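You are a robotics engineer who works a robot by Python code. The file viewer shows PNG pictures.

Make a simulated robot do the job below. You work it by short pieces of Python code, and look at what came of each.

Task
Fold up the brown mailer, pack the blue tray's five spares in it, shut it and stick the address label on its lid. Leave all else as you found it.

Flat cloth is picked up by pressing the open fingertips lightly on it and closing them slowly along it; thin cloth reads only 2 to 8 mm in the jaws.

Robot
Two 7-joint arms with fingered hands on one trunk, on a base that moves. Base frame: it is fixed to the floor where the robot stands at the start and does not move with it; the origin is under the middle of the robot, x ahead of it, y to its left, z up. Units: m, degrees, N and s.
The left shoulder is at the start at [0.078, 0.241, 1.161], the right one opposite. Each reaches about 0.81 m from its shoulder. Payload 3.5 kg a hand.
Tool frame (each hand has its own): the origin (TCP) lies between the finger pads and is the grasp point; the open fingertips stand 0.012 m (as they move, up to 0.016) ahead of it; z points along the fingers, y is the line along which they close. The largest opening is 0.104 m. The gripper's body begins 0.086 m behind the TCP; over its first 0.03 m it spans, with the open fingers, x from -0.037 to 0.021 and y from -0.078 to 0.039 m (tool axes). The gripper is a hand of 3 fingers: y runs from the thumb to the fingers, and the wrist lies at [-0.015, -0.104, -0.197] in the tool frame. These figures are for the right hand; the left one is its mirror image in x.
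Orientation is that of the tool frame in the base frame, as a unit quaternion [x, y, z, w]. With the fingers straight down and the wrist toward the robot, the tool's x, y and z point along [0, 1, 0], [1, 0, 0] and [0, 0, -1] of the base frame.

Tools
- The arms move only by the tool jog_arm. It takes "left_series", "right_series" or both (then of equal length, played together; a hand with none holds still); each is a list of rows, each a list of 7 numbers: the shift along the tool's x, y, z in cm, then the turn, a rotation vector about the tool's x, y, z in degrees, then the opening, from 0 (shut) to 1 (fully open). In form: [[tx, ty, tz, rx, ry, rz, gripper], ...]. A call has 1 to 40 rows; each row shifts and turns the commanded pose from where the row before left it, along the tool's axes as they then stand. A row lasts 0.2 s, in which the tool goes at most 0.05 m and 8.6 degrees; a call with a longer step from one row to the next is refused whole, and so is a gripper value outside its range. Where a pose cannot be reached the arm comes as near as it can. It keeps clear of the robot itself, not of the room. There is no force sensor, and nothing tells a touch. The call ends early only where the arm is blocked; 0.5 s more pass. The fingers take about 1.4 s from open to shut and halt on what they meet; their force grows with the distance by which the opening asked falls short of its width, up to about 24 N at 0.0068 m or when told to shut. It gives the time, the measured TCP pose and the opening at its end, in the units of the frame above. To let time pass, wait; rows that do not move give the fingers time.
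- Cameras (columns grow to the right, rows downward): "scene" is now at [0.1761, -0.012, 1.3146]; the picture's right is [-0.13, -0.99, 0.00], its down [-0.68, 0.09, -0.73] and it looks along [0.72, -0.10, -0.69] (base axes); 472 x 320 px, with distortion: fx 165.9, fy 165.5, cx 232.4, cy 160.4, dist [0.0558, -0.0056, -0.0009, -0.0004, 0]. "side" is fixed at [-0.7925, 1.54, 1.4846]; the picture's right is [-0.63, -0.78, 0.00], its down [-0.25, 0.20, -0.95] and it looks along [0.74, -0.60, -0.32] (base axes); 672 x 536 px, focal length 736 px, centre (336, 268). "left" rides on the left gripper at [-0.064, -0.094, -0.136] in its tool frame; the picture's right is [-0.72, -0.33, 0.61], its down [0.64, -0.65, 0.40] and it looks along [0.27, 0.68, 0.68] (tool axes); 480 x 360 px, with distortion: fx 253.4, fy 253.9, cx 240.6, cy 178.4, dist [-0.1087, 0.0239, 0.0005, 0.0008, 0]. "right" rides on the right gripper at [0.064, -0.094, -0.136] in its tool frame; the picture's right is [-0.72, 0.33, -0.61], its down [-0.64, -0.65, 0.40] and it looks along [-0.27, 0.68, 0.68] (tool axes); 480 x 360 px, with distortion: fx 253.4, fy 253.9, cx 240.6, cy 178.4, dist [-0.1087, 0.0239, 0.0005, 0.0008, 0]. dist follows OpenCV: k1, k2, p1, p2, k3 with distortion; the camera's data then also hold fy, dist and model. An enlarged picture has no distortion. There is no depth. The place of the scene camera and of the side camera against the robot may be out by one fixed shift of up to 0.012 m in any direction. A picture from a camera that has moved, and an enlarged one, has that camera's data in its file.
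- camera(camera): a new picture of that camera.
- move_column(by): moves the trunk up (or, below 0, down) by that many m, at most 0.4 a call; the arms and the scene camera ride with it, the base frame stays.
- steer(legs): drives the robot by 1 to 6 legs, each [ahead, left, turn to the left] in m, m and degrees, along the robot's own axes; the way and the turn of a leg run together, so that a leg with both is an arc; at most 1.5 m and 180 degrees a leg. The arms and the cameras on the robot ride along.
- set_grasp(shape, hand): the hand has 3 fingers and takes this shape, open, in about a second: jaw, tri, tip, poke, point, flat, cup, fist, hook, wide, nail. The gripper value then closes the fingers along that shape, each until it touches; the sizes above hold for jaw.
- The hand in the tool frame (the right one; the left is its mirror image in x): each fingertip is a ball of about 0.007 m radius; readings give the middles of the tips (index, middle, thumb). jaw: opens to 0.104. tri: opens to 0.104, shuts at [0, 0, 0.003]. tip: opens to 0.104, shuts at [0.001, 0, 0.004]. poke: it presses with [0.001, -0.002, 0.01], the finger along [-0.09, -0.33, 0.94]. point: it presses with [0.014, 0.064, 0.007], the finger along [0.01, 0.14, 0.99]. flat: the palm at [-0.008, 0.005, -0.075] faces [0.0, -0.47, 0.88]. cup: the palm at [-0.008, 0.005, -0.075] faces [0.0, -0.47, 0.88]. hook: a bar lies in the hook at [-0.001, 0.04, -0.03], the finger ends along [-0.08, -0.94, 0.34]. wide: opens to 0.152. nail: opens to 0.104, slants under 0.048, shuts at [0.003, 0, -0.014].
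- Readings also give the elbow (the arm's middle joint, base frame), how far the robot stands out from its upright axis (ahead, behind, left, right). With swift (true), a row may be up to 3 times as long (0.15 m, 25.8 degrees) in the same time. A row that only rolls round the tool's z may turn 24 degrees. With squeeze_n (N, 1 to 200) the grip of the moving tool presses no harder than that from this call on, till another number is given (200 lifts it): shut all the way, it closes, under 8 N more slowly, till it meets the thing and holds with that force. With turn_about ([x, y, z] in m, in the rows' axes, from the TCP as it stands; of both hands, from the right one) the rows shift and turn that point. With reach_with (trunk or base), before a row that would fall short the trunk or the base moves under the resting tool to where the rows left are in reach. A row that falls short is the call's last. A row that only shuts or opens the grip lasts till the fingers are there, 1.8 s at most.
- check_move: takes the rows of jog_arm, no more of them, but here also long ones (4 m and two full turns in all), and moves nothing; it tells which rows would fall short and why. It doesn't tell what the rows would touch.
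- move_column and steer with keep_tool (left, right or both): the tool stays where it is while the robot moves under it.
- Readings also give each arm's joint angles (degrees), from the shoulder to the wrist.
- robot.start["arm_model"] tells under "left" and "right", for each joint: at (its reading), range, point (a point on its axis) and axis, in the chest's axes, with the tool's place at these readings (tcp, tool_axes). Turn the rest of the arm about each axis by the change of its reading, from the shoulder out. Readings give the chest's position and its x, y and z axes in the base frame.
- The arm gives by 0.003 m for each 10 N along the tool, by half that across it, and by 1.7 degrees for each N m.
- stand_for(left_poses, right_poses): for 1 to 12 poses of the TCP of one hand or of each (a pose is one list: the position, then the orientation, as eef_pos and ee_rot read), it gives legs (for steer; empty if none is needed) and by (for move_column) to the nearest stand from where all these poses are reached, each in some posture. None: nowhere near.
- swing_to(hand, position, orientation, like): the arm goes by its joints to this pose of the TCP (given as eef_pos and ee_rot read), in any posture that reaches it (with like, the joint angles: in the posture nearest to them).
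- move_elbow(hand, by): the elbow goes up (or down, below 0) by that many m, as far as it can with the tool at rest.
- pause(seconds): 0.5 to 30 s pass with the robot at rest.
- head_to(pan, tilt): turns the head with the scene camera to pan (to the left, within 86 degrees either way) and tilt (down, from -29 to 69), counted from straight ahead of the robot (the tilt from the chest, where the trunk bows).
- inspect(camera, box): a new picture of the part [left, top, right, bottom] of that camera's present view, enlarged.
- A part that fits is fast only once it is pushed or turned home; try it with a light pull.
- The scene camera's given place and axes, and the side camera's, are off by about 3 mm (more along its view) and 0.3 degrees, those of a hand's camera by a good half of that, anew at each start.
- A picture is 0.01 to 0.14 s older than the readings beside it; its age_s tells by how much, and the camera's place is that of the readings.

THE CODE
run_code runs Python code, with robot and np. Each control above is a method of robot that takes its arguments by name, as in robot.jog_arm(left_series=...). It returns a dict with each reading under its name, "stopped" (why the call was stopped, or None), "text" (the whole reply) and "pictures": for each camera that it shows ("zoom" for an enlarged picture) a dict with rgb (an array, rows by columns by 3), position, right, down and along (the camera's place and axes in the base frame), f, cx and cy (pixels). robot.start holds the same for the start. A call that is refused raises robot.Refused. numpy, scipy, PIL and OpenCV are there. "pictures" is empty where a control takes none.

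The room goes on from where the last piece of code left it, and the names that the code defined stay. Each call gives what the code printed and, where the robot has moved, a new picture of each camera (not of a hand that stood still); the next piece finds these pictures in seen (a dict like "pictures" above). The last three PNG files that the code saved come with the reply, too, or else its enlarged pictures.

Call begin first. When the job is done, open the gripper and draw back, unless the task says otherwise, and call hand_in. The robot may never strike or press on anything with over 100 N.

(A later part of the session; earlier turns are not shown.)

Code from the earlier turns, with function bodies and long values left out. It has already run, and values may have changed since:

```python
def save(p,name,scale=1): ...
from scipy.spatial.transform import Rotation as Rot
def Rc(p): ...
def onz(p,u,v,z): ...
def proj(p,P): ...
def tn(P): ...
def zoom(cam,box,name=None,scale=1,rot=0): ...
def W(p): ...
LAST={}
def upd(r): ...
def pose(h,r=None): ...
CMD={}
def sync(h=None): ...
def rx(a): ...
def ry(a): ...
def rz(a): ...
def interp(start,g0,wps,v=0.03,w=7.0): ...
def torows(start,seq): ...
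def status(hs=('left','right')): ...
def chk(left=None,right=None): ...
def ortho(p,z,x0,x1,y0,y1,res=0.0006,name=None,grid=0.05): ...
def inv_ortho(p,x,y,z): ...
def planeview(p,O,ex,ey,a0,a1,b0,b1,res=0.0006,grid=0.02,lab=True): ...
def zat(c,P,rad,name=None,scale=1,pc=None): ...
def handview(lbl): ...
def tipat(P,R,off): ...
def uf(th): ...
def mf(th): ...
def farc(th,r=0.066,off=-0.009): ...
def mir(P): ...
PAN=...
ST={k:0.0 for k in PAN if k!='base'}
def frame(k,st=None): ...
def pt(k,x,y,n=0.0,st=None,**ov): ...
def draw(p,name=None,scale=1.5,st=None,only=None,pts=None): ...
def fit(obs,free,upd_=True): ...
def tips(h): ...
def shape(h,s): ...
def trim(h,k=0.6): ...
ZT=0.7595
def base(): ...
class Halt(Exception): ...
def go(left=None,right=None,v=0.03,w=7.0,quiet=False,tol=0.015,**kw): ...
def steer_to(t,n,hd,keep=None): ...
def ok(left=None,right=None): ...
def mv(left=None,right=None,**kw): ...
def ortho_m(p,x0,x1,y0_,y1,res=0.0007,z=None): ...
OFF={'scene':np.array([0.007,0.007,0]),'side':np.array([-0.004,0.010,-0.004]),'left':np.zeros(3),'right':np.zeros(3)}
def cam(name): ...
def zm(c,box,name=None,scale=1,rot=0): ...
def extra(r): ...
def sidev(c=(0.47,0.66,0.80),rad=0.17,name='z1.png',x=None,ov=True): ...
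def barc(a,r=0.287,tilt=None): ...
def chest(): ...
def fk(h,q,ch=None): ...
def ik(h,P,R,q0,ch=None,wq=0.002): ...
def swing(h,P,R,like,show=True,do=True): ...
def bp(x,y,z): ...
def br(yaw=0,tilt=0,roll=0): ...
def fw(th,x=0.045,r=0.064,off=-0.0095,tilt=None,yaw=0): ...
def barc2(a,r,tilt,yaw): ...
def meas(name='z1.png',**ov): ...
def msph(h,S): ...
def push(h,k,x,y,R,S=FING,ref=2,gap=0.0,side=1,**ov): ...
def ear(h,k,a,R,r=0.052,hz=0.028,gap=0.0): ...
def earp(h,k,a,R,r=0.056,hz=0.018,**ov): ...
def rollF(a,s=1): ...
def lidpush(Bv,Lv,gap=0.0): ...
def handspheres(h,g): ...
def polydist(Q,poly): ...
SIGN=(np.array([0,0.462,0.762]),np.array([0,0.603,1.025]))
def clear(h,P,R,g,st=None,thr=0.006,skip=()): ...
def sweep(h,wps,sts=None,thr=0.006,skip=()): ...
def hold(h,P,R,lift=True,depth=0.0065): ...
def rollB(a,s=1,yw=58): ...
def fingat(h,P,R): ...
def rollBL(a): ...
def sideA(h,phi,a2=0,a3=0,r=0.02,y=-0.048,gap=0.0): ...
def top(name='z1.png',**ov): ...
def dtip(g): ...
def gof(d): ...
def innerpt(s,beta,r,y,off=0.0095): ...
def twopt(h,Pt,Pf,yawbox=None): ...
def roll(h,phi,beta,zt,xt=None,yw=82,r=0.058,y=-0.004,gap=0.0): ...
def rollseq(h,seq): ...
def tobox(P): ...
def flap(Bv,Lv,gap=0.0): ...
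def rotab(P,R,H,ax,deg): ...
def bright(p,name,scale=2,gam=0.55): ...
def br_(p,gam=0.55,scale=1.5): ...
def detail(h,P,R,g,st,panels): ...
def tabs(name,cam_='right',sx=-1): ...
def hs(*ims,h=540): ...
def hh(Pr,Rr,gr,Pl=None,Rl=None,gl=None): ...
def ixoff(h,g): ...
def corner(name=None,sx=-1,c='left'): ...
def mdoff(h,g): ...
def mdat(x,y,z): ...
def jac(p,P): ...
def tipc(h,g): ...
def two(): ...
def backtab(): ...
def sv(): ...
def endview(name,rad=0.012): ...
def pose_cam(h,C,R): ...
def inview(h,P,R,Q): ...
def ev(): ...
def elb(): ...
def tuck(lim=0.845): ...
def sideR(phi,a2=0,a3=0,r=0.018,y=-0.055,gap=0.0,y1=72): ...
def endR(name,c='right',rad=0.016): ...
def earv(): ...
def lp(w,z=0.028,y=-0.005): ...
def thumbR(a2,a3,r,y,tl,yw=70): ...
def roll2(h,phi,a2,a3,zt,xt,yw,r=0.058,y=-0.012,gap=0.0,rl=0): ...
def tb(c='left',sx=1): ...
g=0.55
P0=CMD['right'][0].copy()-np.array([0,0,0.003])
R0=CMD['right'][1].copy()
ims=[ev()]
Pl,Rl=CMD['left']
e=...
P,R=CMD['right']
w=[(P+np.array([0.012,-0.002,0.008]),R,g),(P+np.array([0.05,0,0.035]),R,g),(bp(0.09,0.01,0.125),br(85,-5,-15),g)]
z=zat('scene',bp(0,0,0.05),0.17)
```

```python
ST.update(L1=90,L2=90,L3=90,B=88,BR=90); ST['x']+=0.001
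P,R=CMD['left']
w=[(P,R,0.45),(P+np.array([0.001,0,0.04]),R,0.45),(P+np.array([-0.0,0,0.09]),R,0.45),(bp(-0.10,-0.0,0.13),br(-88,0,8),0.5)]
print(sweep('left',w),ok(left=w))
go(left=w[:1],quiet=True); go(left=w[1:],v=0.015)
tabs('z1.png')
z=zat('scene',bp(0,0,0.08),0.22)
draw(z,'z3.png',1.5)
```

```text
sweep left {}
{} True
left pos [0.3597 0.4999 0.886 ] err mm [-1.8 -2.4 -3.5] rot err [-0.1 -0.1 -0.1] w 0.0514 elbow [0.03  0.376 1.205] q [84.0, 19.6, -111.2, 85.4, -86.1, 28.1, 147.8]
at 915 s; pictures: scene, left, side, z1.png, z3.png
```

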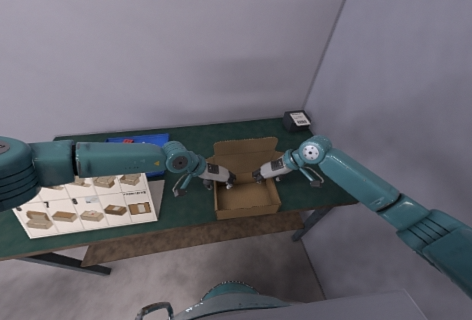

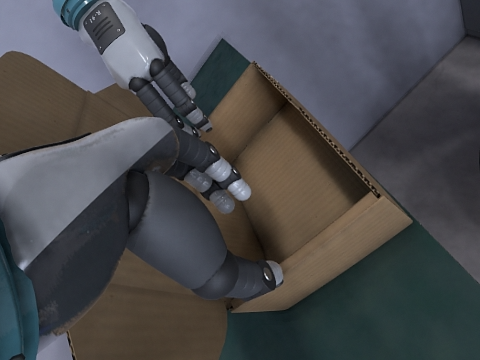

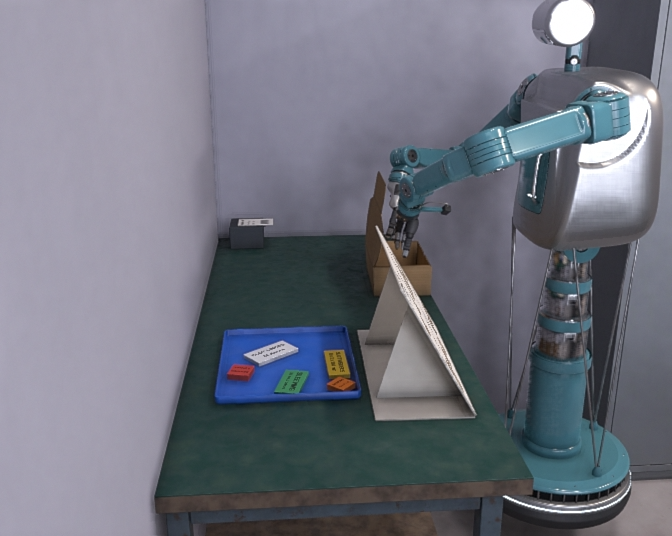

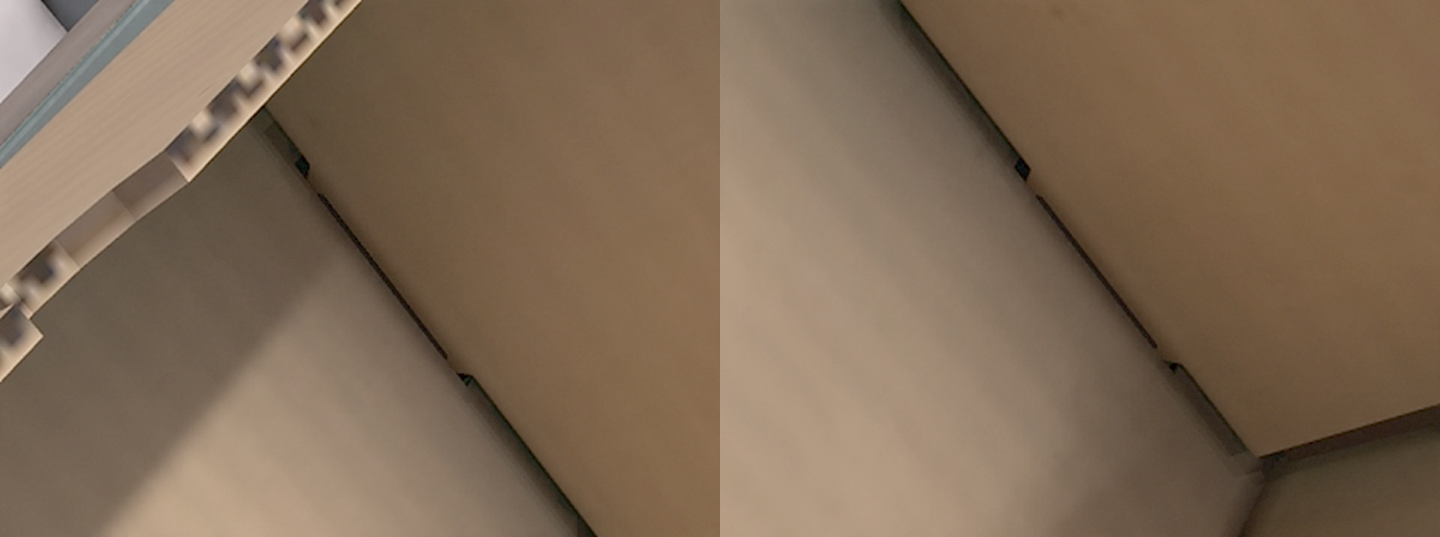

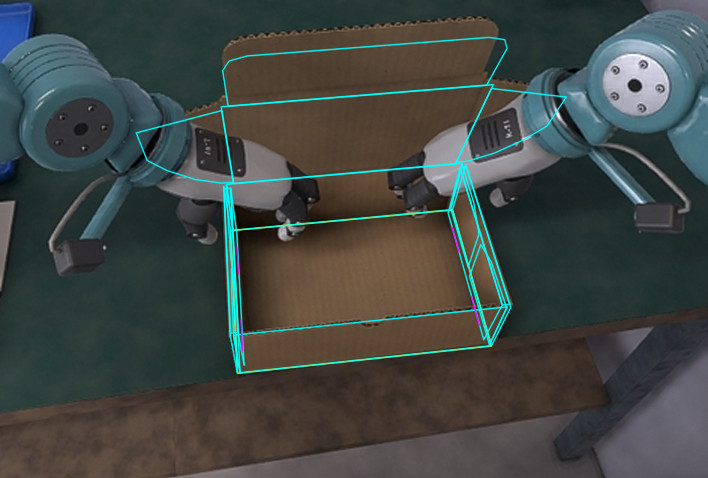

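```python
zt=zoom('side',[205,310,375,420],'z1.png',1.5)
print(zt['rgb'].shape, zt['position'], zt['f'])
zs=zoom('side',[330,200,500,430],'z2.png',1.2)
print(LAST['stands out'],LAST['trunk travel left (down, up)'],LAST['chest position'],LAST['chest axes'])
print(base(),chest())
import pprint
pprint.pprint(robot.start['arm_model']['right'])
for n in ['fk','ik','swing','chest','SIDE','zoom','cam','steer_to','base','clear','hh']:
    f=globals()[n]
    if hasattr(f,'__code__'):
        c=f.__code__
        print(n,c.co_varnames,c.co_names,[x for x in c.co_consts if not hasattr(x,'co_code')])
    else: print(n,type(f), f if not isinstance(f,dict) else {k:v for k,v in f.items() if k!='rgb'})
```

```text
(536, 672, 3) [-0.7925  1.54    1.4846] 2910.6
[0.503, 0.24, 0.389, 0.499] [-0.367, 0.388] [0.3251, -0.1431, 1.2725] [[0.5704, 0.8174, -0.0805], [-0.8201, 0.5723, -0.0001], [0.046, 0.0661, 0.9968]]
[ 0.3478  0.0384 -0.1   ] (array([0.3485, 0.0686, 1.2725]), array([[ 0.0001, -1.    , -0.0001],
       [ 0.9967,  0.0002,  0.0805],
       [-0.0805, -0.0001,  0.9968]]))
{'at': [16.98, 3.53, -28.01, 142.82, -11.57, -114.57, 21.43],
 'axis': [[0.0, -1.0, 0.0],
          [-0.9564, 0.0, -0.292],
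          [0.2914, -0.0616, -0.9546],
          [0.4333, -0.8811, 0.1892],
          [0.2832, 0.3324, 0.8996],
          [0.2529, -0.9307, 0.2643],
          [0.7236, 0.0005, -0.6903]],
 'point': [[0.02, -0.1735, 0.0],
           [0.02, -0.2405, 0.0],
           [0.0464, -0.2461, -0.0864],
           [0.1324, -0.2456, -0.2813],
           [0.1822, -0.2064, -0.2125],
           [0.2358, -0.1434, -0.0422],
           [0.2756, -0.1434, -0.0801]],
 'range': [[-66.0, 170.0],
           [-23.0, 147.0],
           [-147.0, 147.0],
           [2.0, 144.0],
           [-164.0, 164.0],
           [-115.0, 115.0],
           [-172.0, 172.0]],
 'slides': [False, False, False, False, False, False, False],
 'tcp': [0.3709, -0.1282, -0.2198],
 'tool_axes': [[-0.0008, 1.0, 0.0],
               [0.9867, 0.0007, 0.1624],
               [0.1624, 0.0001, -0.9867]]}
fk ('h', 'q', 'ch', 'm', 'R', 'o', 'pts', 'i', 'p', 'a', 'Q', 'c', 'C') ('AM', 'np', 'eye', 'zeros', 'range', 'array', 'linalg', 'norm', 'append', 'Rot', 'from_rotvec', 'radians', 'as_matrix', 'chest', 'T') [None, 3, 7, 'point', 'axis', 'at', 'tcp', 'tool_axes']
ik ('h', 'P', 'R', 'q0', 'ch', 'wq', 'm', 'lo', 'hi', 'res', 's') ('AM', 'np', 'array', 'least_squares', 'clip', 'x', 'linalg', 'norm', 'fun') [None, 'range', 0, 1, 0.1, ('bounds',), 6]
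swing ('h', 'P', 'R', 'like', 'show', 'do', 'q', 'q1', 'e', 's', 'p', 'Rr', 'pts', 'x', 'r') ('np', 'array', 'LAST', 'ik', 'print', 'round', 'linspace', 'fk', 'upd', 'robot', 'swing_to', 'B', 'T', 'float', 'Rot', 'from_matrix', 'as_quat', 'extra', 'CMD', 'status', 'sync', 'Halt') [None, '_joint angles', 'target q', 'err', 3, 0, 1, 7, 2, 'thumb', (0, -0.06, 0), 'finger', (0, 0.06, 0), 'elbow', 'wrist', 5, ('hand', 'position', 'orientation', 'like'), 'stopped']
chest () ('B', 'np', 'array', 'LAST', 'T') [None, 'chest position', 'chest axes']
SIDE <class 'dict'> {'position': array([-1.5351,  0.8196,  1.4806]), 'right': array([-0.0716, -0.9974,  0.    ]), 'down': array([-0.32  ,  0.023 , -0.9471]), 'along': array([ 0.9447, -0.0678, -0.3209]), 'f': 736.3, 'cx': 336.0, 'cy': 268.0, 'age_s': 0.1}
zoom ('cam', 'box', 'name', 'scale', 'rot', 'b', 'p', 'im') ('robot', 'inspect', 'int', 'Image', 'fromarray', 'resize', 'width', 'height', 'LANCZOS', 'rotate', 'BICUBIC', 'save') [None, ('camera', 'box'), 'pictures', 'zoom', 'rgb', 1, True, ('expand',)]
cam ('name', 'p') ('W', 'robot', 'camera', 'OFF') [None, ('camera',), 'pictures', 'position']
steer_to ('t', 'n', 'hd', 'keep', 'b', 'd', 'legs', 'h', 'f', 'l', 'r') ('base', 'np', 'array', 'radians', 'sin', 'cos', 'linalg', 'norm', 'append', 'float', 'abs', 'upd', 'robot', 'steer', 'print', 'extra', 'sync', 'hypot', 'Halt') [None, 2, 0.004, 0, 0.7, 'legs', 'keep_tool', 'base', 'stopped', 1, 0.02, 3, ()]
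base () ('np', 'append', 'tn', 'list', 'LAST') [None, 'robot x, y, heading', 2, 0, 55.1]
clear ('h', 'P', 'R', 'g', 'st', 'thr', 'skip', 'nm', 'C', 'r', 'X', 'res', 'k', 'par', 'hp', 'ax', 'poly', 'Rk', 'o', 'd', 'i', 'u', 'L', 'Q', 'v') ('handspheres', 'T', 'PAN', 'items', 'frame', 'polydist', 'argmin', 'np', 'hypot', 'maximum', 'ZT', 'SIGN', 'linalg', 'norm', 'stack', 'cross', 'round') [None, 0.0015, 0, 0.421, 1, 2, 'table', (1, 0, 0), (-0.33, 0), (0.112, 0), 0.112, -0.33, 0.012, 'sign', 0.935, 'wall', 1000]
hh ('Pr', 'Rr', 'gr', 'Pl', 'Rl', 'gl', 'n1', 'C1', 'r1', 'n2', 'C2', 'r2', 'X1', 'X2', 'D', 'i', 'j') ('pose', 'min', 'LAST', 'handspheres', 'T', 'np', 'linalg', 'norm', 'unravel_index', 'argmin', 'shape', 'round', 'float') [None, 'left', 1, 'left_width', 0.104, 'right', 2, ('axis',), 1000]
at 915 s; pictures: z1.png, z2.png
```

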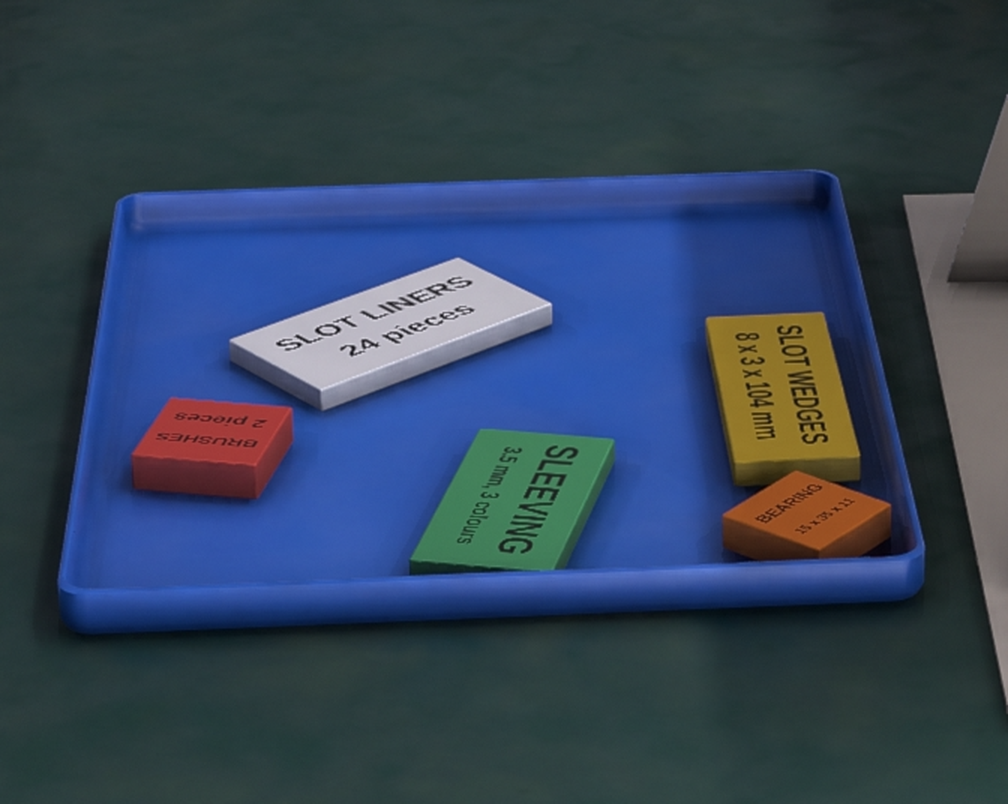

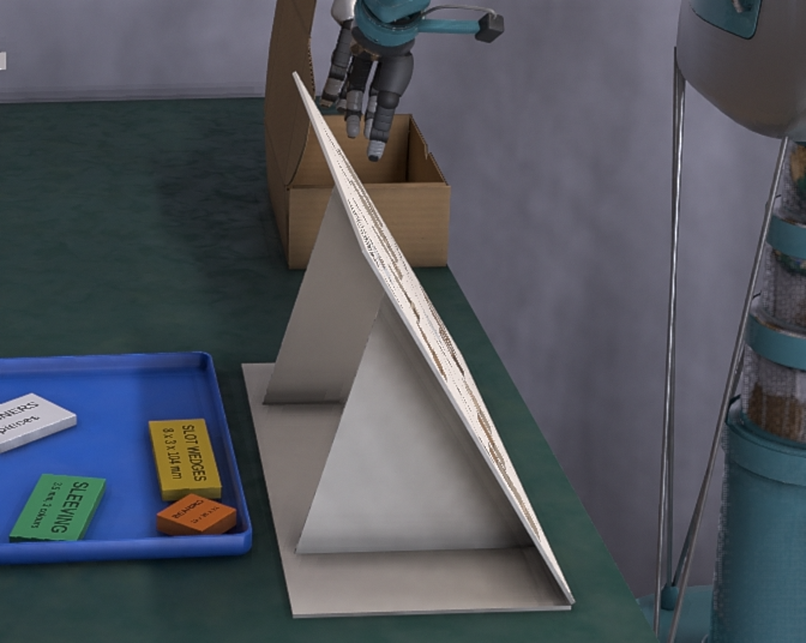

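```python
zt=zm('side',[205,310,375,420])
print(zt['position'])
s=1.5
ZF=ZT+0.003
C={'white':([(229,341),(458,258),(552,304),(322,389)],((322,389),(323,409))),
'red':([(171,398),(293,405),(256,465),(133,457)],((256,465),(257,498))),
'green':([(480,429),(615,438),(551,571),(411,561)],((615,438),(615,458))),
'yellow':([(706,317),(823,312),(860,457),(733,463)],((733,463),(734,485))),
'orange':([(796,471),(891,506),(820,548),(723,511)],((723,511),(724,539)))}
IT={}
for k,(c,(a,b)) in C.items():
    Pb=onz(zt,b[0]/s,b[1]/s,ZF)
    best=min(np.arange(0.002,0.04,0.0002),key=lambda h:abs(proj(zt,Pb+np.array([0,0,h]))[1]-a[1]/s))
    Q=np.array([onz(zt,u/s,v/s,ZF+best) for u,v in c])
    e1=(Q[1]-Q[0]+Q[2]-Q[3])/2; e2=(Q[3]-Q[0]+Q[2]-Q[1])/2
    IT[k]=dict(c=Q.mean(0),h=best,e1=e1,e2=e2,Q=Q)
    print(k,'h',round(best,4),'c',np.round(Q.mean(0),4),'e1',round(np.linalg.norm(e1),4),round(np.degrees(np.arctan2(e1[1],e1[0])),1),'e2',round(np.linalg.norm(e2),4),round(np.degrees(np.arctan2(e2[1],e2[0])),1))
Pb=onz(zt,500/s,618/s,ZT)
for h in (0.015,0.018,0.02,0.022): print(h,np.round(proj(zt,Pb+np.array([0,0,h])),1)*s)
for u,v in [(118,195),(835,170),(925,553),(58,590)]: print(np.round(onz(zt,u/s,v/s,ZT+0.02),4))
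```

```text
[-1.5351  0.8196  1.4806]
Traceback (most recent call last):
  File "code194", line 13, in <module>
    best=min(np.arange(0.002,0.04,0.0002),key=lambda h:abs(proj(zt,Pb+np.array([0,0,h]))[1]-a[1]/s))
  File "code194", line 13, in <lambda>
    best=min(np.arange(0.002,0.04,0.0002),key=lambda h:abs(proj(zt,Pb+np.array([0,0,h]))[1]-a[1]/s))
                                                           ~~~~~~~~~~~~~~~~~~~~~~~~~~~~~^^^
IndexError: index 1 is out of bounds for axis 0 with size 1
at 915 s; pictures: 1455_zoom.png
```

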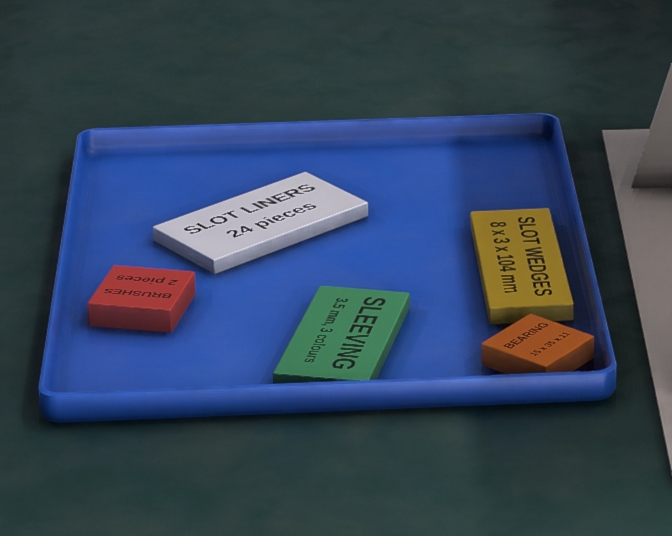

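```python
def pj(p,P): return np.array(proj(p,P)).reshape(-1)[:2]
IT={}
for k,(c,(a,b)) in C.items():
    Pb=onz(zt,b[0]/s,b[1]/s,ZF)
    best=min(np.arange(0.002,0.04,0.0002),key=lambda h:abs(pj(zt,Pb+np.array([0,0,h]))[1]-a[1]/s))
    Q=np.array([onz(zt,u/s,v/s,ZF+best) for u,v in c])
    e1=(Q[1]-Q[0]+Q[2]-Q[3])/2; e2=(Q[3]-Q[0]+Q[2]-Q[1])/2
    IT[k]=dict(c=Q.mean(0),h=best,e1=e1,e2=e2,Q=Q)
    print(k,'h',round(best,4),'c',np.round(Q.mean(0),4),'e1',round(np.linalg.norm(e1),4),round(np.degrees(np.arctan2(e1[1],e1[0])),1),'e2',round(np.linalg.norm(e2),4),round(np.degrees(np.arctan2(e2[1],e2[0])),1))
Pb=onz(zt,500/s,618/s,ZT)
for h in (0.015,0.018,0.02,0.022): print(h,np.round(pj(zt,Pb+np.array([0,0,h])),1)*s)
for u,v in [(118,195),(835,170),(925,553),(58,590)]: print(np.round(onz(zt,u/s,v/s,ZT+0.02),4))
print(SIGN, OFF)
n_,C_,r_=handspheres('right',0.5)
for a,b,c in zip(n_,C_,r_): print(a,np.round(b,3),c)
```

```text
white h 0.0082 c [-0.0187  0.8572  0.7707] e1 0.1099 -51.5 e2 0.057 -141.0
red h 0.013 c [-0.1156  0.9196  0.7755] e1 0.0449 -101.7 e2 0.0477 166.7
green h 0.008 c [-0.165   0.8127  0.7705] e1 0.0488 -102.4 e2 0.1005 165.8
yellow h 0.0086 c [-0.0839  0.7142  0.7711] e1 0.045 -88.3 e2 0.1215 -178.6
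orange h 0.0108 c [-0.1858  0.7121  0.7733] e1 0.0423 -132.9 e2 0.0393 136.2
0.015 [499.05 578.1 ]
0.018 [498.9  570.15]
0.02 [498.75 564.75]
0.022 [498.6  559.35]
[0.0895 0.9677 0.7795]
[0.0942 0.6789 0.7795]
[-0.2321  0.6762  0.7795]
[-0.237   0.9643  0.7795]
(array([0.   , 0.462, 0.762]), array([0.   , 0.603, 1.025])) {'scene': array([0.007, 0.007, 0.   ]), 'side': array([-0.004,  0.01 , -0.004]), 'left': array([0., 0., 0.]), 'right': array([0., 0., 0.])}
th0 [ 0.    -0.031  0.002] 0.008
th0 [ 0.    -0.034 -0.005] 0.008231
th0 [ 0.    -0.036 -0.013] 0.008462
th1 [ 0.    -0.039 -0.02 ] 0.009000000000000001
th1 [ 0.001 -0.04  -0.032] 0.009577500000000001
th1 [ 0.001 -0.041 -0.043] 0.010154999999999999
th2 [ 0.002 -0.042 -0.055] 0.0115
th2 [ 0.003 -0.038 -0.067] 0.012539499999999999
th2 [ 0.004 -0.034 -0.078] 0.013578999999999999
ix0 [0.006 0.03  0.003] 0.0075
ix0 [ 0.006  0.032 -0.003] 0.0078465
ix0 [ 0.007  0.034 -0.009] 0.008193
ix1 [ 0.007  0.036 -0.015] 0.009000000000000001
ix1 [ 0.007  0.038 -0.023] 0.0091155
ix1 [ 0.008  0.039 -0.031] 0.009231000000000001
ix2 [ 0.008  0.041 -0.039] 0.0095
ix2 [ 0.008  0.036 -0.053] 0.0100775
ix2 [ 0.008  0.031 -0.066] 0.010655
md0 [-0.011  0.032  0.004] 0.0075
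md0 [-0.011  0.036 -0.   ] 0.0078465
md0 [-0.012  0.039 -0.004] 0.008193
md1 [-0.012  0.043 -0.008] 0.009000000000000001
md1 [-0.012  0.046 -0.017] 0.0091155
md1 [-0.013  0.049 -0.026] 0.009231000000000001
md2 [-0.013  0.052 -0.035] 0.0095
md2 [-0.014  0.045 -0.051] 0.0100775
md2 [-0.014  0.039 -0.066] 0.010655
palm [-0.013  0.023 -0.089] 0.015
palm [ 0.008  0.023 -0.089] 0.015
palm [-0.013  0.008 -0.096] 0.016200000000000003
palm [ 0.008  0.008 -0.096] 0.016200000000000003
palm [-0.013 -0.007 -0.103] 0.0174
palm [ 0.008 -0.007 -0.103] 0.0174
palm [-0.013 -0.022 -0.111] 0.018600000000000002
palm [ 0.008 -0.022 -0.111] 0.018600000000000002
palm [-0.013 -0.037 -0.118] 0.0198
palm [ 0.008 -0.037 -0.118] 0.0198
palm [-0.013 -0.052 -0.125] 0.021
palm [ 0.008 -0.052 -0.125] 0.021
cuff [-0.01  -0.065 -0.145] 0.04
wrist [-0.015 -0.104 -0.197] 0.05
cam [ 0.066 -0.1   -0.142] 0.02
at 915 s; pictures: none, as the robot has not moved
```

```python
ST.update(L=11,T=-3)
zs=zat('side',bp(0,0.03,0.16),0.2)
draw(zs,'z1.png',1.5)
z=zat('scene',bp(0,0.05,0.2),0.2)
draw(z,'z2.png',1.5)
print(PAN['L'],frame('L'),frame('T'))
```

```text
('B', (0, 0.157), (1, 0), [(-0.11, 0.157), (0.11, 0.157), (0.11, 0.306), (-0.11, 0.306)]) (array([[ 0.9995, -0.0051, -0.0322],
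       [-0.0326, -0.1564, -0.9872],
       [ 0.    ,  0.9877, -0.1564]]), array([0.4648, 0.6023, 0.6874])) (array([[ 0.9995, -0.0034, -0.0324],
       [-0.0326, -0.1045, -0.994 ],
       [ 0.    ,  0.9945, -0.1045]]), array([0.4643, 0.5865, 0.6853]))
at 915 s; pictures: z1.png, z2.png
```

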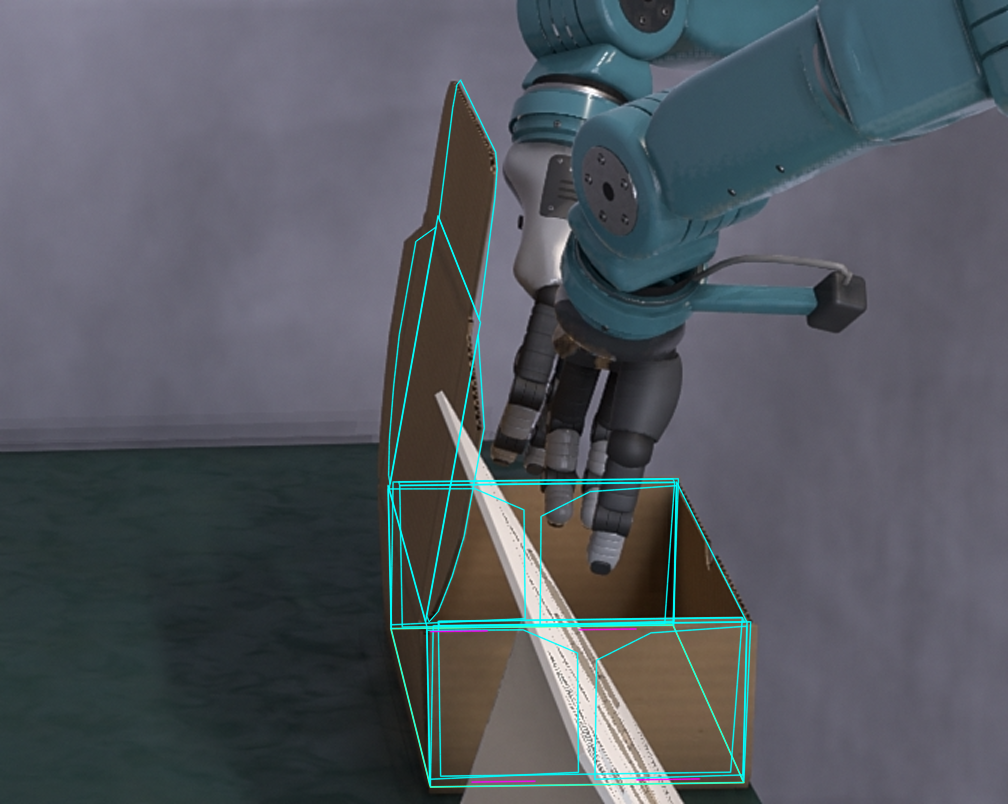

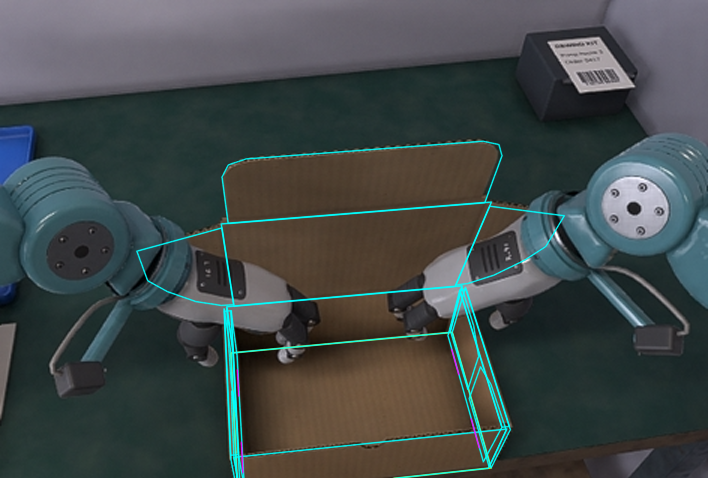

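```python
g=0.5
w=[(np.array([0.56,0.46,0.92]),br(80,-3,-10),g),(np.array([0.55,0.43,1.0]),br(45,0,0),g),(np.array([0.53,0.44,1.06]),br(0,-8,0),g)]
print(sweep('right',w),ok(right=w))
q=np.array(LAST['right_joint angles'])
for P,R,_ in w:
    q,e=ik('right',P,R,q); print(np.round(q),e,np.round(fk('right',q)[2][3],3),np.round(fk('right',q)[2][5],3))
```

```text
sweep right {}
{} True
[ 26.  46. -30. 113.  68. -71. -45.] 0.0003896107046518911 [0.798 0.19  1.076] [0.648 0.422 1.122]
[ 21.  45. -17. 132.  56. -84.   3.] 0.001194057676849128 [0.795 0.177 1.067] [0.632 0.364 1.197]
[  51.   38.  -40.  134.   45. -115.   62.] 0.0031389848408066444 [0.762 0.283 1.116] [0.543 0.364 1.27 ]
at 915 s; pictures: scene, side
```

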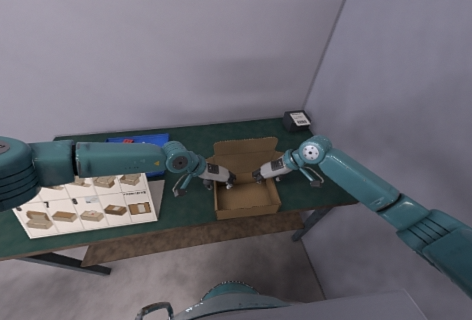

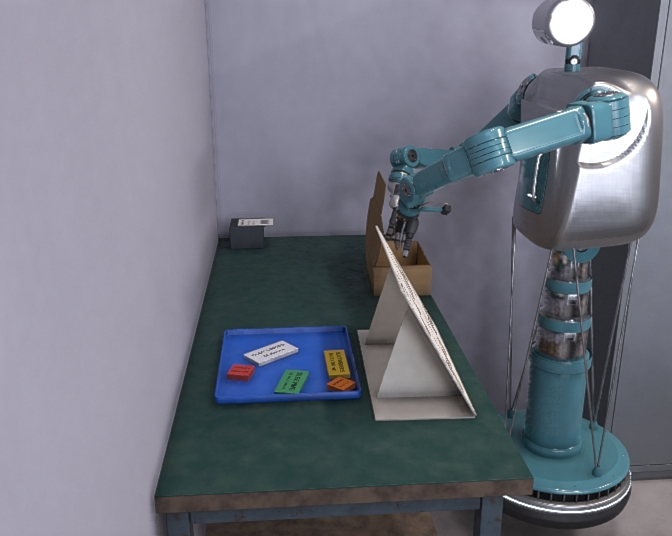

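```python
def chs(t,n,hd,z):
    tilt=max(0,4.6+(1.2725-z)*44); f=max(0.003,0.030+(1.2725-z)*0.26)
    Rh=rz(hd); fw=Rh@np.array([0,1,0.]); lf=Rh@np.array([-1,0,0.]); up=np.array([0,0,1.])
    c,s_=np.cos(np.radians(tilt)),np.sin(np.radians(tilt))
    X=c*fw-s_*up; Z=s_*fw+c*up
    return np.array([t,n,0])+f*fw+z*up, np.stack([X,lf,Z],1)
print(chs(0.3478,0.0384,-0.1,1.2725),chest())
def tuckpose(L,T,x=0.02,rt=0.052,lean=35,extra=0,**ov):
    st=dict(ST); st.update(L=L,T=T); st.update(ov)
    Rk,o=frame('T',st)
    P=pt('T',x,0.306+rt,st=st)
    ex,ey,en=Rk[:,0],Rk[:,1],Rk[:,2]   # along hinge, toward tip, inner normal
    a=np.radians(lean)
    z=-np.cos(a)*ey-np.sin(a)*ex; y=-en; xx=np.cross(y,z)
    R=np.stack([xx,y,z],1)
    R=Rot.from_rotvec(ex*np.radians(extra)).as_matrix()@R
    return np.array(P).reshape(3),R
def ikrep(h,wps,ch,q=None):
    q=np.array(LAST[h+'_joint angles']) if q is None else q
    for wp in wps:
        q,e=ik(h,wp[0],wp[1],q,ch); pts=fk(h,q,ch)[2]
        print('  ',np.round(q).astype(int),round(e,4),'elb',np.round(pts[3],3),'wr',np.round(pts[5],3))
    return q
for (n_,z_) in [(0.10,1.2725),(0.10,1.31)]:
  ch=chs(0.3478,n_,0,z_)
  for lean in (35,55):
    print(n_,z_,lean)
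    ikrep('right',[tuckpose(L,T,lean=lean,x=0.05,y=0.53) for L,T in [(11,-3),(20,15),(-10,50),(-58,98),(-20,60)]],ch)
  ikrep('left',[(bp(-0.03,0.0,0.015),br(-90,0,0))],ch)
```

```text
(array([0.3479, 0.0684, 1.2725]), array([[ 0.0017, -1.    ,  0.0001],
       [ 0.9968,  0.0017,  0.0802],
       [-0.0802,  0.    ,  0.9968]])) (array([0.3485, 0.0686, 1.2725]), array([[ 0.0001, -1.    , -0.0001],
       [ 0.9967,  0.0002,  0.0805],
       [-0.0805, -0.0001,  0.9968]]))
0.1 1.2725 35
   [ 19  12   2 125  37 -87  28] 0.0019 elb [0.653 0.25  0.992] wr [0.635 0.455 1.182]
   [ -9  10   5 136  42 -49   5] 0.0016 elb [0.644 0.107 0.976] wr [0.631 0.358 1.099]
   [  3  11   2 121  45 -43  -1] 0.0005 elb [0.647 0.169 0.974] wr [0.634 0.426 1.085]
   [ 18  11  -3  88  62 -30 -23] 0.0024 elb [0.646 0.245 0.989] wr [0.637 0.524 1.014]
   [  7   7   4 115  47 -44  -7] 0.0013 elb [0.629 0.191 0.973] wr [0.634 0.451 1.078]
0.1 1.2725 55
   [ 12  18   6 117  60 -70  28] 0.002 elb [0.684 0.216 0.991] wr [0.679 0.459 1.131]
   [ -6   7  14 122  77 -53 -14] 0.0017 elb [0.634 0.121 0.973] wr [0.677 0.385 1.055]
   [  7   7  12 107  80 -51 -24] 0.0006 elb [0.631 0.19  0.974] wr [0.679 0.456 1.044]
   [ 26   4  14  69  89 -53 -50] 0.002 elb [0.615 0.284 1.001] wr [0.683 0.554 0.973]
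   [ 12   4  14 100  79 -55 -28] 0.0013 elb [0.615 0.216 0.976] wr [0.68  0.481 1.037]
   [  66    4 -109   64  -81   28  137] 0.0015 elb [0.115 0.412 1.119] wr [0.328 0.518 0.972]
0.1 1.31 35
   [ 14  11   2 120  36 -80  24] 0.0019 elb [0.647 0.224 1.024] wr [0.635 0.455 1.182]
   [-12  12   3 128  45 -41   0] 0.0017 elb [0.651 0.091 1.017] wr [0.631 0.358 1.099]
   [  0  13  -1 114  49 -35  -6] 0.0006 elb [0.656 0.156 1.014] wr [0.634 0.426 1.085]
   [ 18   8  -1  78  74 -28 -40] 0.0036 elb [0.631 0.244 1.028] wr [0.637 0.524 1.014]
   [  5   3   6 107  53 -41 -19] 0.0018 elb [0.609 0.18  1.009] wr [0.634 0.451 1.078]
0.1 1.31 55
   [  9  18   4 111  61 -64  22] 0.0019 elb [0.684 0.198 1.027] wr [0.679 0.459 1.131]
   [ -8   6  13 114  82 -51 -24] 0.0019 elb [0.628 0.113 1.01 ] wr [0.677 0.385 1.055]
   [  6   6  12  99  85 -51 -34] 0.0007 elb [0.624 0.184 1.011] wr [0.679 0.456 1.044]
   [ 28   3  16  55  94 -55 -62] 0.0027 elb [0.614 0.294 1.049] wr [0.683 0.554 0.973]
   [ 11   3  14  92  84 -54 -37] 0.0016 elb [0.61  0.211 1.015] wr [0.68  0.481 1.037]
   [  57   -1 -103   48  -75   32  121] 0.0034 elb [0.14  0.38  1.126] wr [0.328 0.518 0.972]
at 915 s; pictures: none, as the robot has not moved
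```

```python
w=[(np.array([0.565,0.47,0.92]),br(80,-3,-10),0.5),(np.array([0.59,0.46,0.98]),br(50,10,-5),0.5)]
print(sweep('right',w),ok(right=w))
go(right=w,v=0.025)
steer_to(0.348,0.10,0,keep='both')
status()
Rl=br(-90,0,0); gl=0.55
w=[(bp(-0.04,-0.025,0.125),Rl,gl),(bp(-0.035,-0.03,0.04),Rl,gl)]
print(sweep('left',w),ok(left=w))
print(clear('left',bp(-0.035,-0.03,0.012),Rl,gl))
```

```text
sweep right {}
{} True
right pos [0.5891 0.4599 0.9785] err mm [-0.9 -0.1 -1.5] rot err [0.4 0.  0. ] w 0.0516 elbow [0.826 0.131 1.087] q [8.5, 52.6, -9.4, 125.6, 62.9, -60.5, -15.5]
base [0.3504 0.1045 0.1   ] None []
left pos [0.3601 0.5046 0.8878] err mm [0. 0. 0.] rot err [0. 0. 0.] w 0.0514 elbow [0.008 0.429 1.205] q [83.1, 23.7, -112.2, 100.7, -110.4, 28.5, 172.7]
right pos [0.5903 0.4634 0.9781] err mm [0. 0. 0.] rot err [0. 0. 0.] w 0.0516 elbow [0.841 0.134 1.102] q [-10.5, 56.1, 2.4, 137.3, 61.0, -56.7, -12.7]
sweep left {}
{} True
{'base': (np.float64(-2.6), 'md0'), 'table': (np.float64(0.9), 'md0')}
at 919 s; pictures: scene, right, side
```

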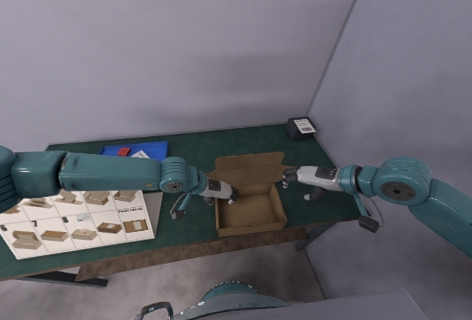

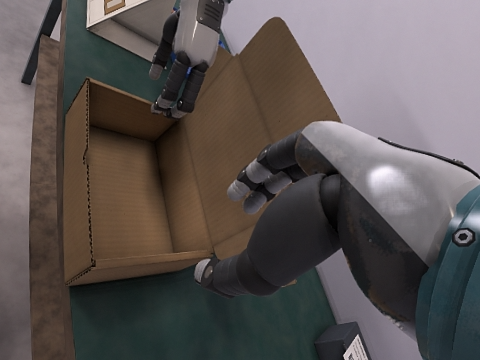

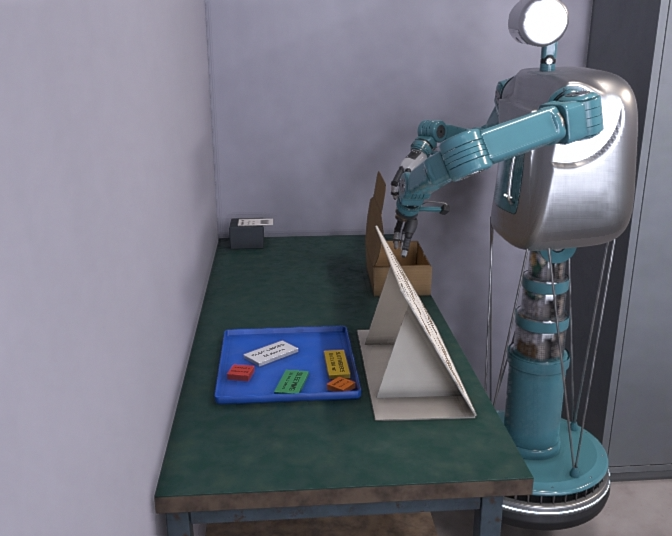

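```python
r=upd(robot.move_elbow(hand='right',by=-0.08)); status(('right',))
w=[(bp(-0.06,-0.015,0.125),br(-88,0,4),gl),(bp(-0.035,-0.025,0.11),Rl,gl),(bp(-0.035,-0.025,0.035),Rl,gl)]
print(sweep('left',w),ok(left=w))
go(left=w,v=0.02)
hold('left',bp(-0.035,-0.025,0)[:2],Rl,lift=False,depth=0.005)
status()
z=zat('scene',bp(0,0.03,0.1),0.22)
draw(z,'z2.png',1.5)
```

```text
right pos [0.59   0.4634 0.9782] err mm [-0.4 -0.   0.1] rot err [0.2 0.2 0. ] w 0.0517 elbow [0.757 0.131 1.018] q [-6.7, 33.0, 11.3, 137.2, 58.8, -78.2, -26.2]
sweep left {}
{} True
left pos [0.4249 0.4736 0.7937] err mm [-0.8 -1.6 -0.8] rot err [-0.2 -0.  -0.3] w 0.0559 elbow [0.087 0.414 1.121] q [66.3, 9.0, -106.9, 76.5, -96.7, 29.9, 152.5]
tips z [0.7706 0.7715 0.7711] err [ 1.1 -0.3  4.9]
left pos [0.4268 0.4749 0.7744] err mm [ 1.1 -0.3  4.9] rot err [-0.1 -0.2  0.3] w 0.0562 elbow [0.094 0.407 1.11 ] q [63.5, 7.5, -106.4, 71.8, -94.8, 28.9, 148.1]
right pos [0.59   0.463  0.9782] err mm [-0.3 -0.5  0.1] rot err [-0.  -0.1 -0.1] w 0.0517 elbow [0.757 0.131 1.022] q [-6.6, 33.2, 11.1, 137.2, 58.7, -78.2, -26.0]
at 924 s; pictures: scene, left, side, z2.png
```

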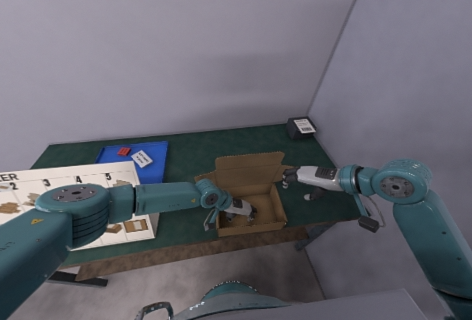

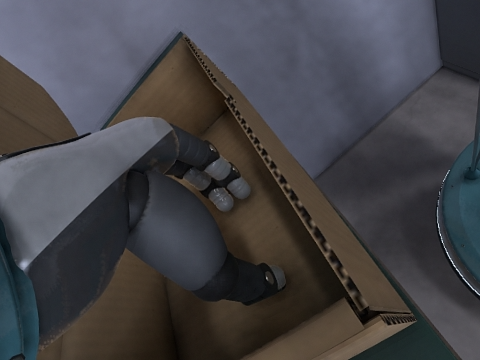

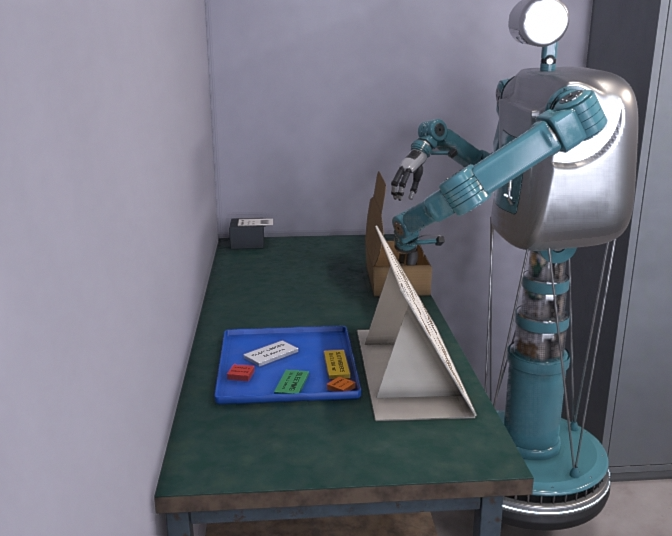

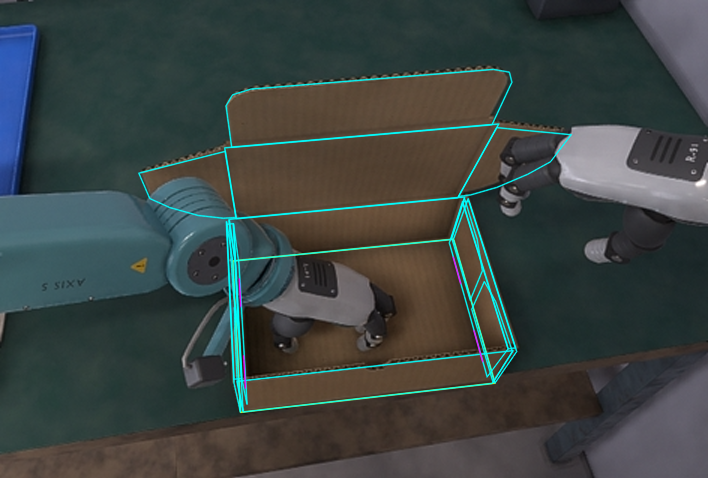

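```python
P,R=CMD['left']
P1=P+np.array([0,0,0.002])
go(left=[(P1,R,gl)],v=0.002,quiet=True)
P2=P1+np.array([0,0.026,0]); R2=rz(1.9)@R
go(left=[(P2,R2,gl)],v=0.004)
go(left=[(P2-np.array([0,0,0.0035]),R2,gl)],v=0.002)
ST['y']+=0.026; ST['yaw']+=1.9
z=zat('scene',bp(0,0.0,0.06),0.18)
draw(z,'z2.png',1.5)
zs=zat('side',bp(0,0.03,0.16),0.2)
draw(zs,'z1.png',1.5)
```

```text
left pos [0.4278 0.4998 0.7753] err mm [ 2.1 -1.3  3.8] rot err [ 0.  -0.2 -0.2] w 0.0572 elbow [0.103 0.408 1.106] q [62.9, 6.3, -103.7, 66.3, -90.2, 30.4, 142.0]
left pos [0.428  0.4995 0.7749] err mm [ 2.3 -1.7  6.9] rot err [ 0.1 -0.3 -0.1] w 0.0576 elbow [0.102 0.405 1.105] q [62.7, 5.9, -103.4, 65.4, -89.7, 30.6, 141.3]
at 927 s; pictures: scene, left, side, z2.png, z1.png
```

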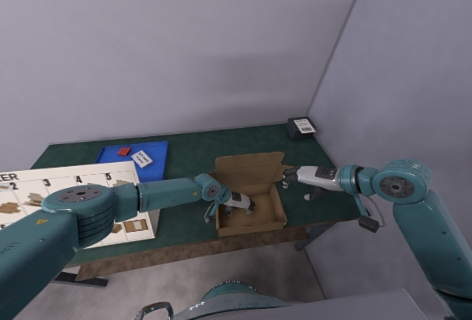

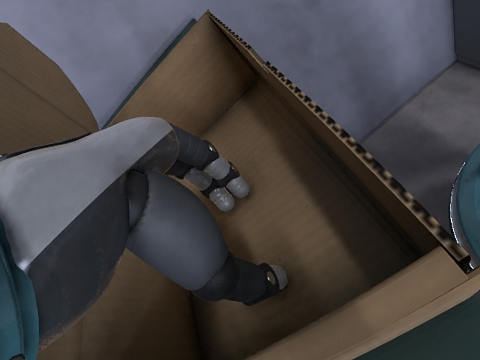

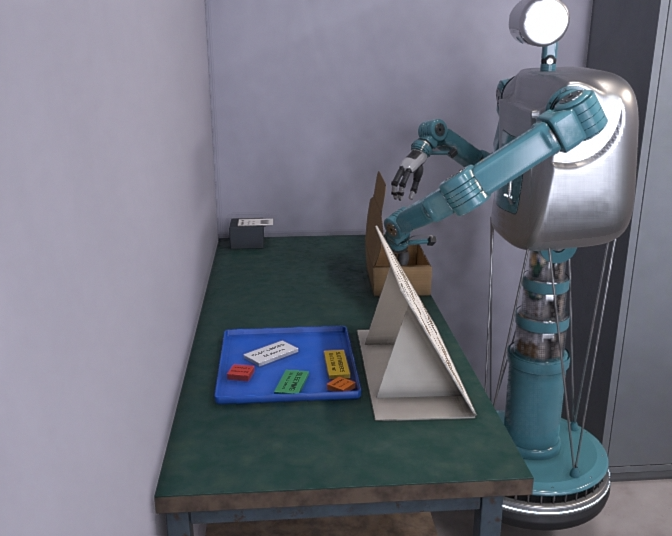

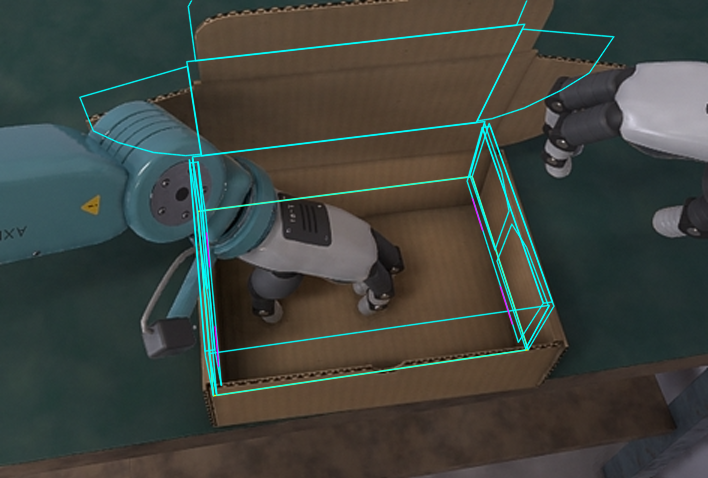

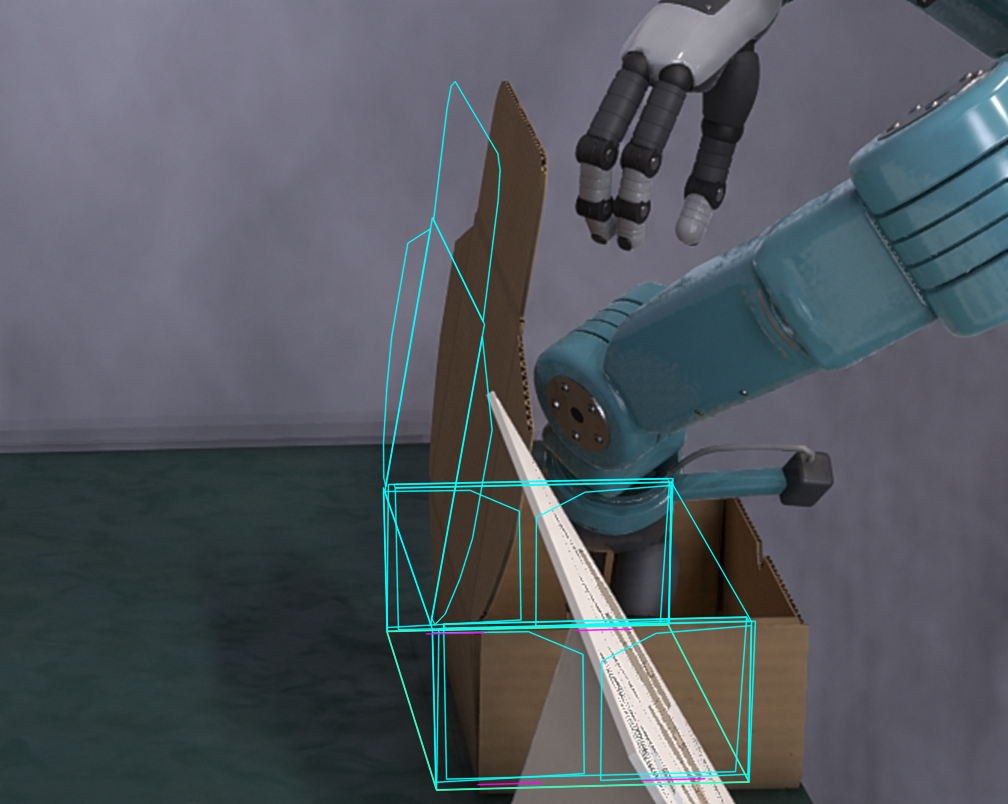

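```python
ST['y']-=0.026; ST['yaw']-=1.9
hold('left',bp(-0.035,-0.027,0)[:2],Rl,lift=True,depth=0.0065)
status(('left',))
z=zat('scene',bp(0,0.0,0.06),0.18)
draw(z,'z2.png',1.5)
P,R=tuckpose(11,-3,x=0.03,rt=0.052,lean=35)
gt=0.45
w=[(np.array([0.58,0.47,1.06]),R,gt),(P-R[:,2]*0.06,R,gt),(P,R,gt)]
print(P,sweep('right',w),ok(right=w))
ikrep('right',w,None)
```

```text
tips z [0.7708 0.7719 0.7711] err [ 1.1 -0.2  6.5]
left pos [0.4266 0.473  0.7745] err mm [ 1.1 -0.2  6.5] rot err [-0.  -0.3 -0.1] w 0.0566 elbow [0.095 0.407 1.108] q [63.3, 7.7, -106.3, 72.1, -95.2, 28.9, 148.1]
sweep right {'T': (0.1, 'md0', 20)}
[0.4931 0.5481 1.0413] {'T': (0.1, 'md0', 20)} True
   [  1  20  24 143  57 -93  29] 0.0012 elb [0.703 0.161 0.991] wr [0.702 0.346 1.201]
   [ 21  17   6 135  44 -97  36] 0.0007 elb [0.679 0.259 1.003] wr [0.649 0.418 1.231]
   [ 14  13  -1 132  35 -87  34] 0.0003 elb [0.656 0.229 0.986] wr [0.615 0.424 1.182]
at 930 s; pictures: scene, left, side, z2.png
```

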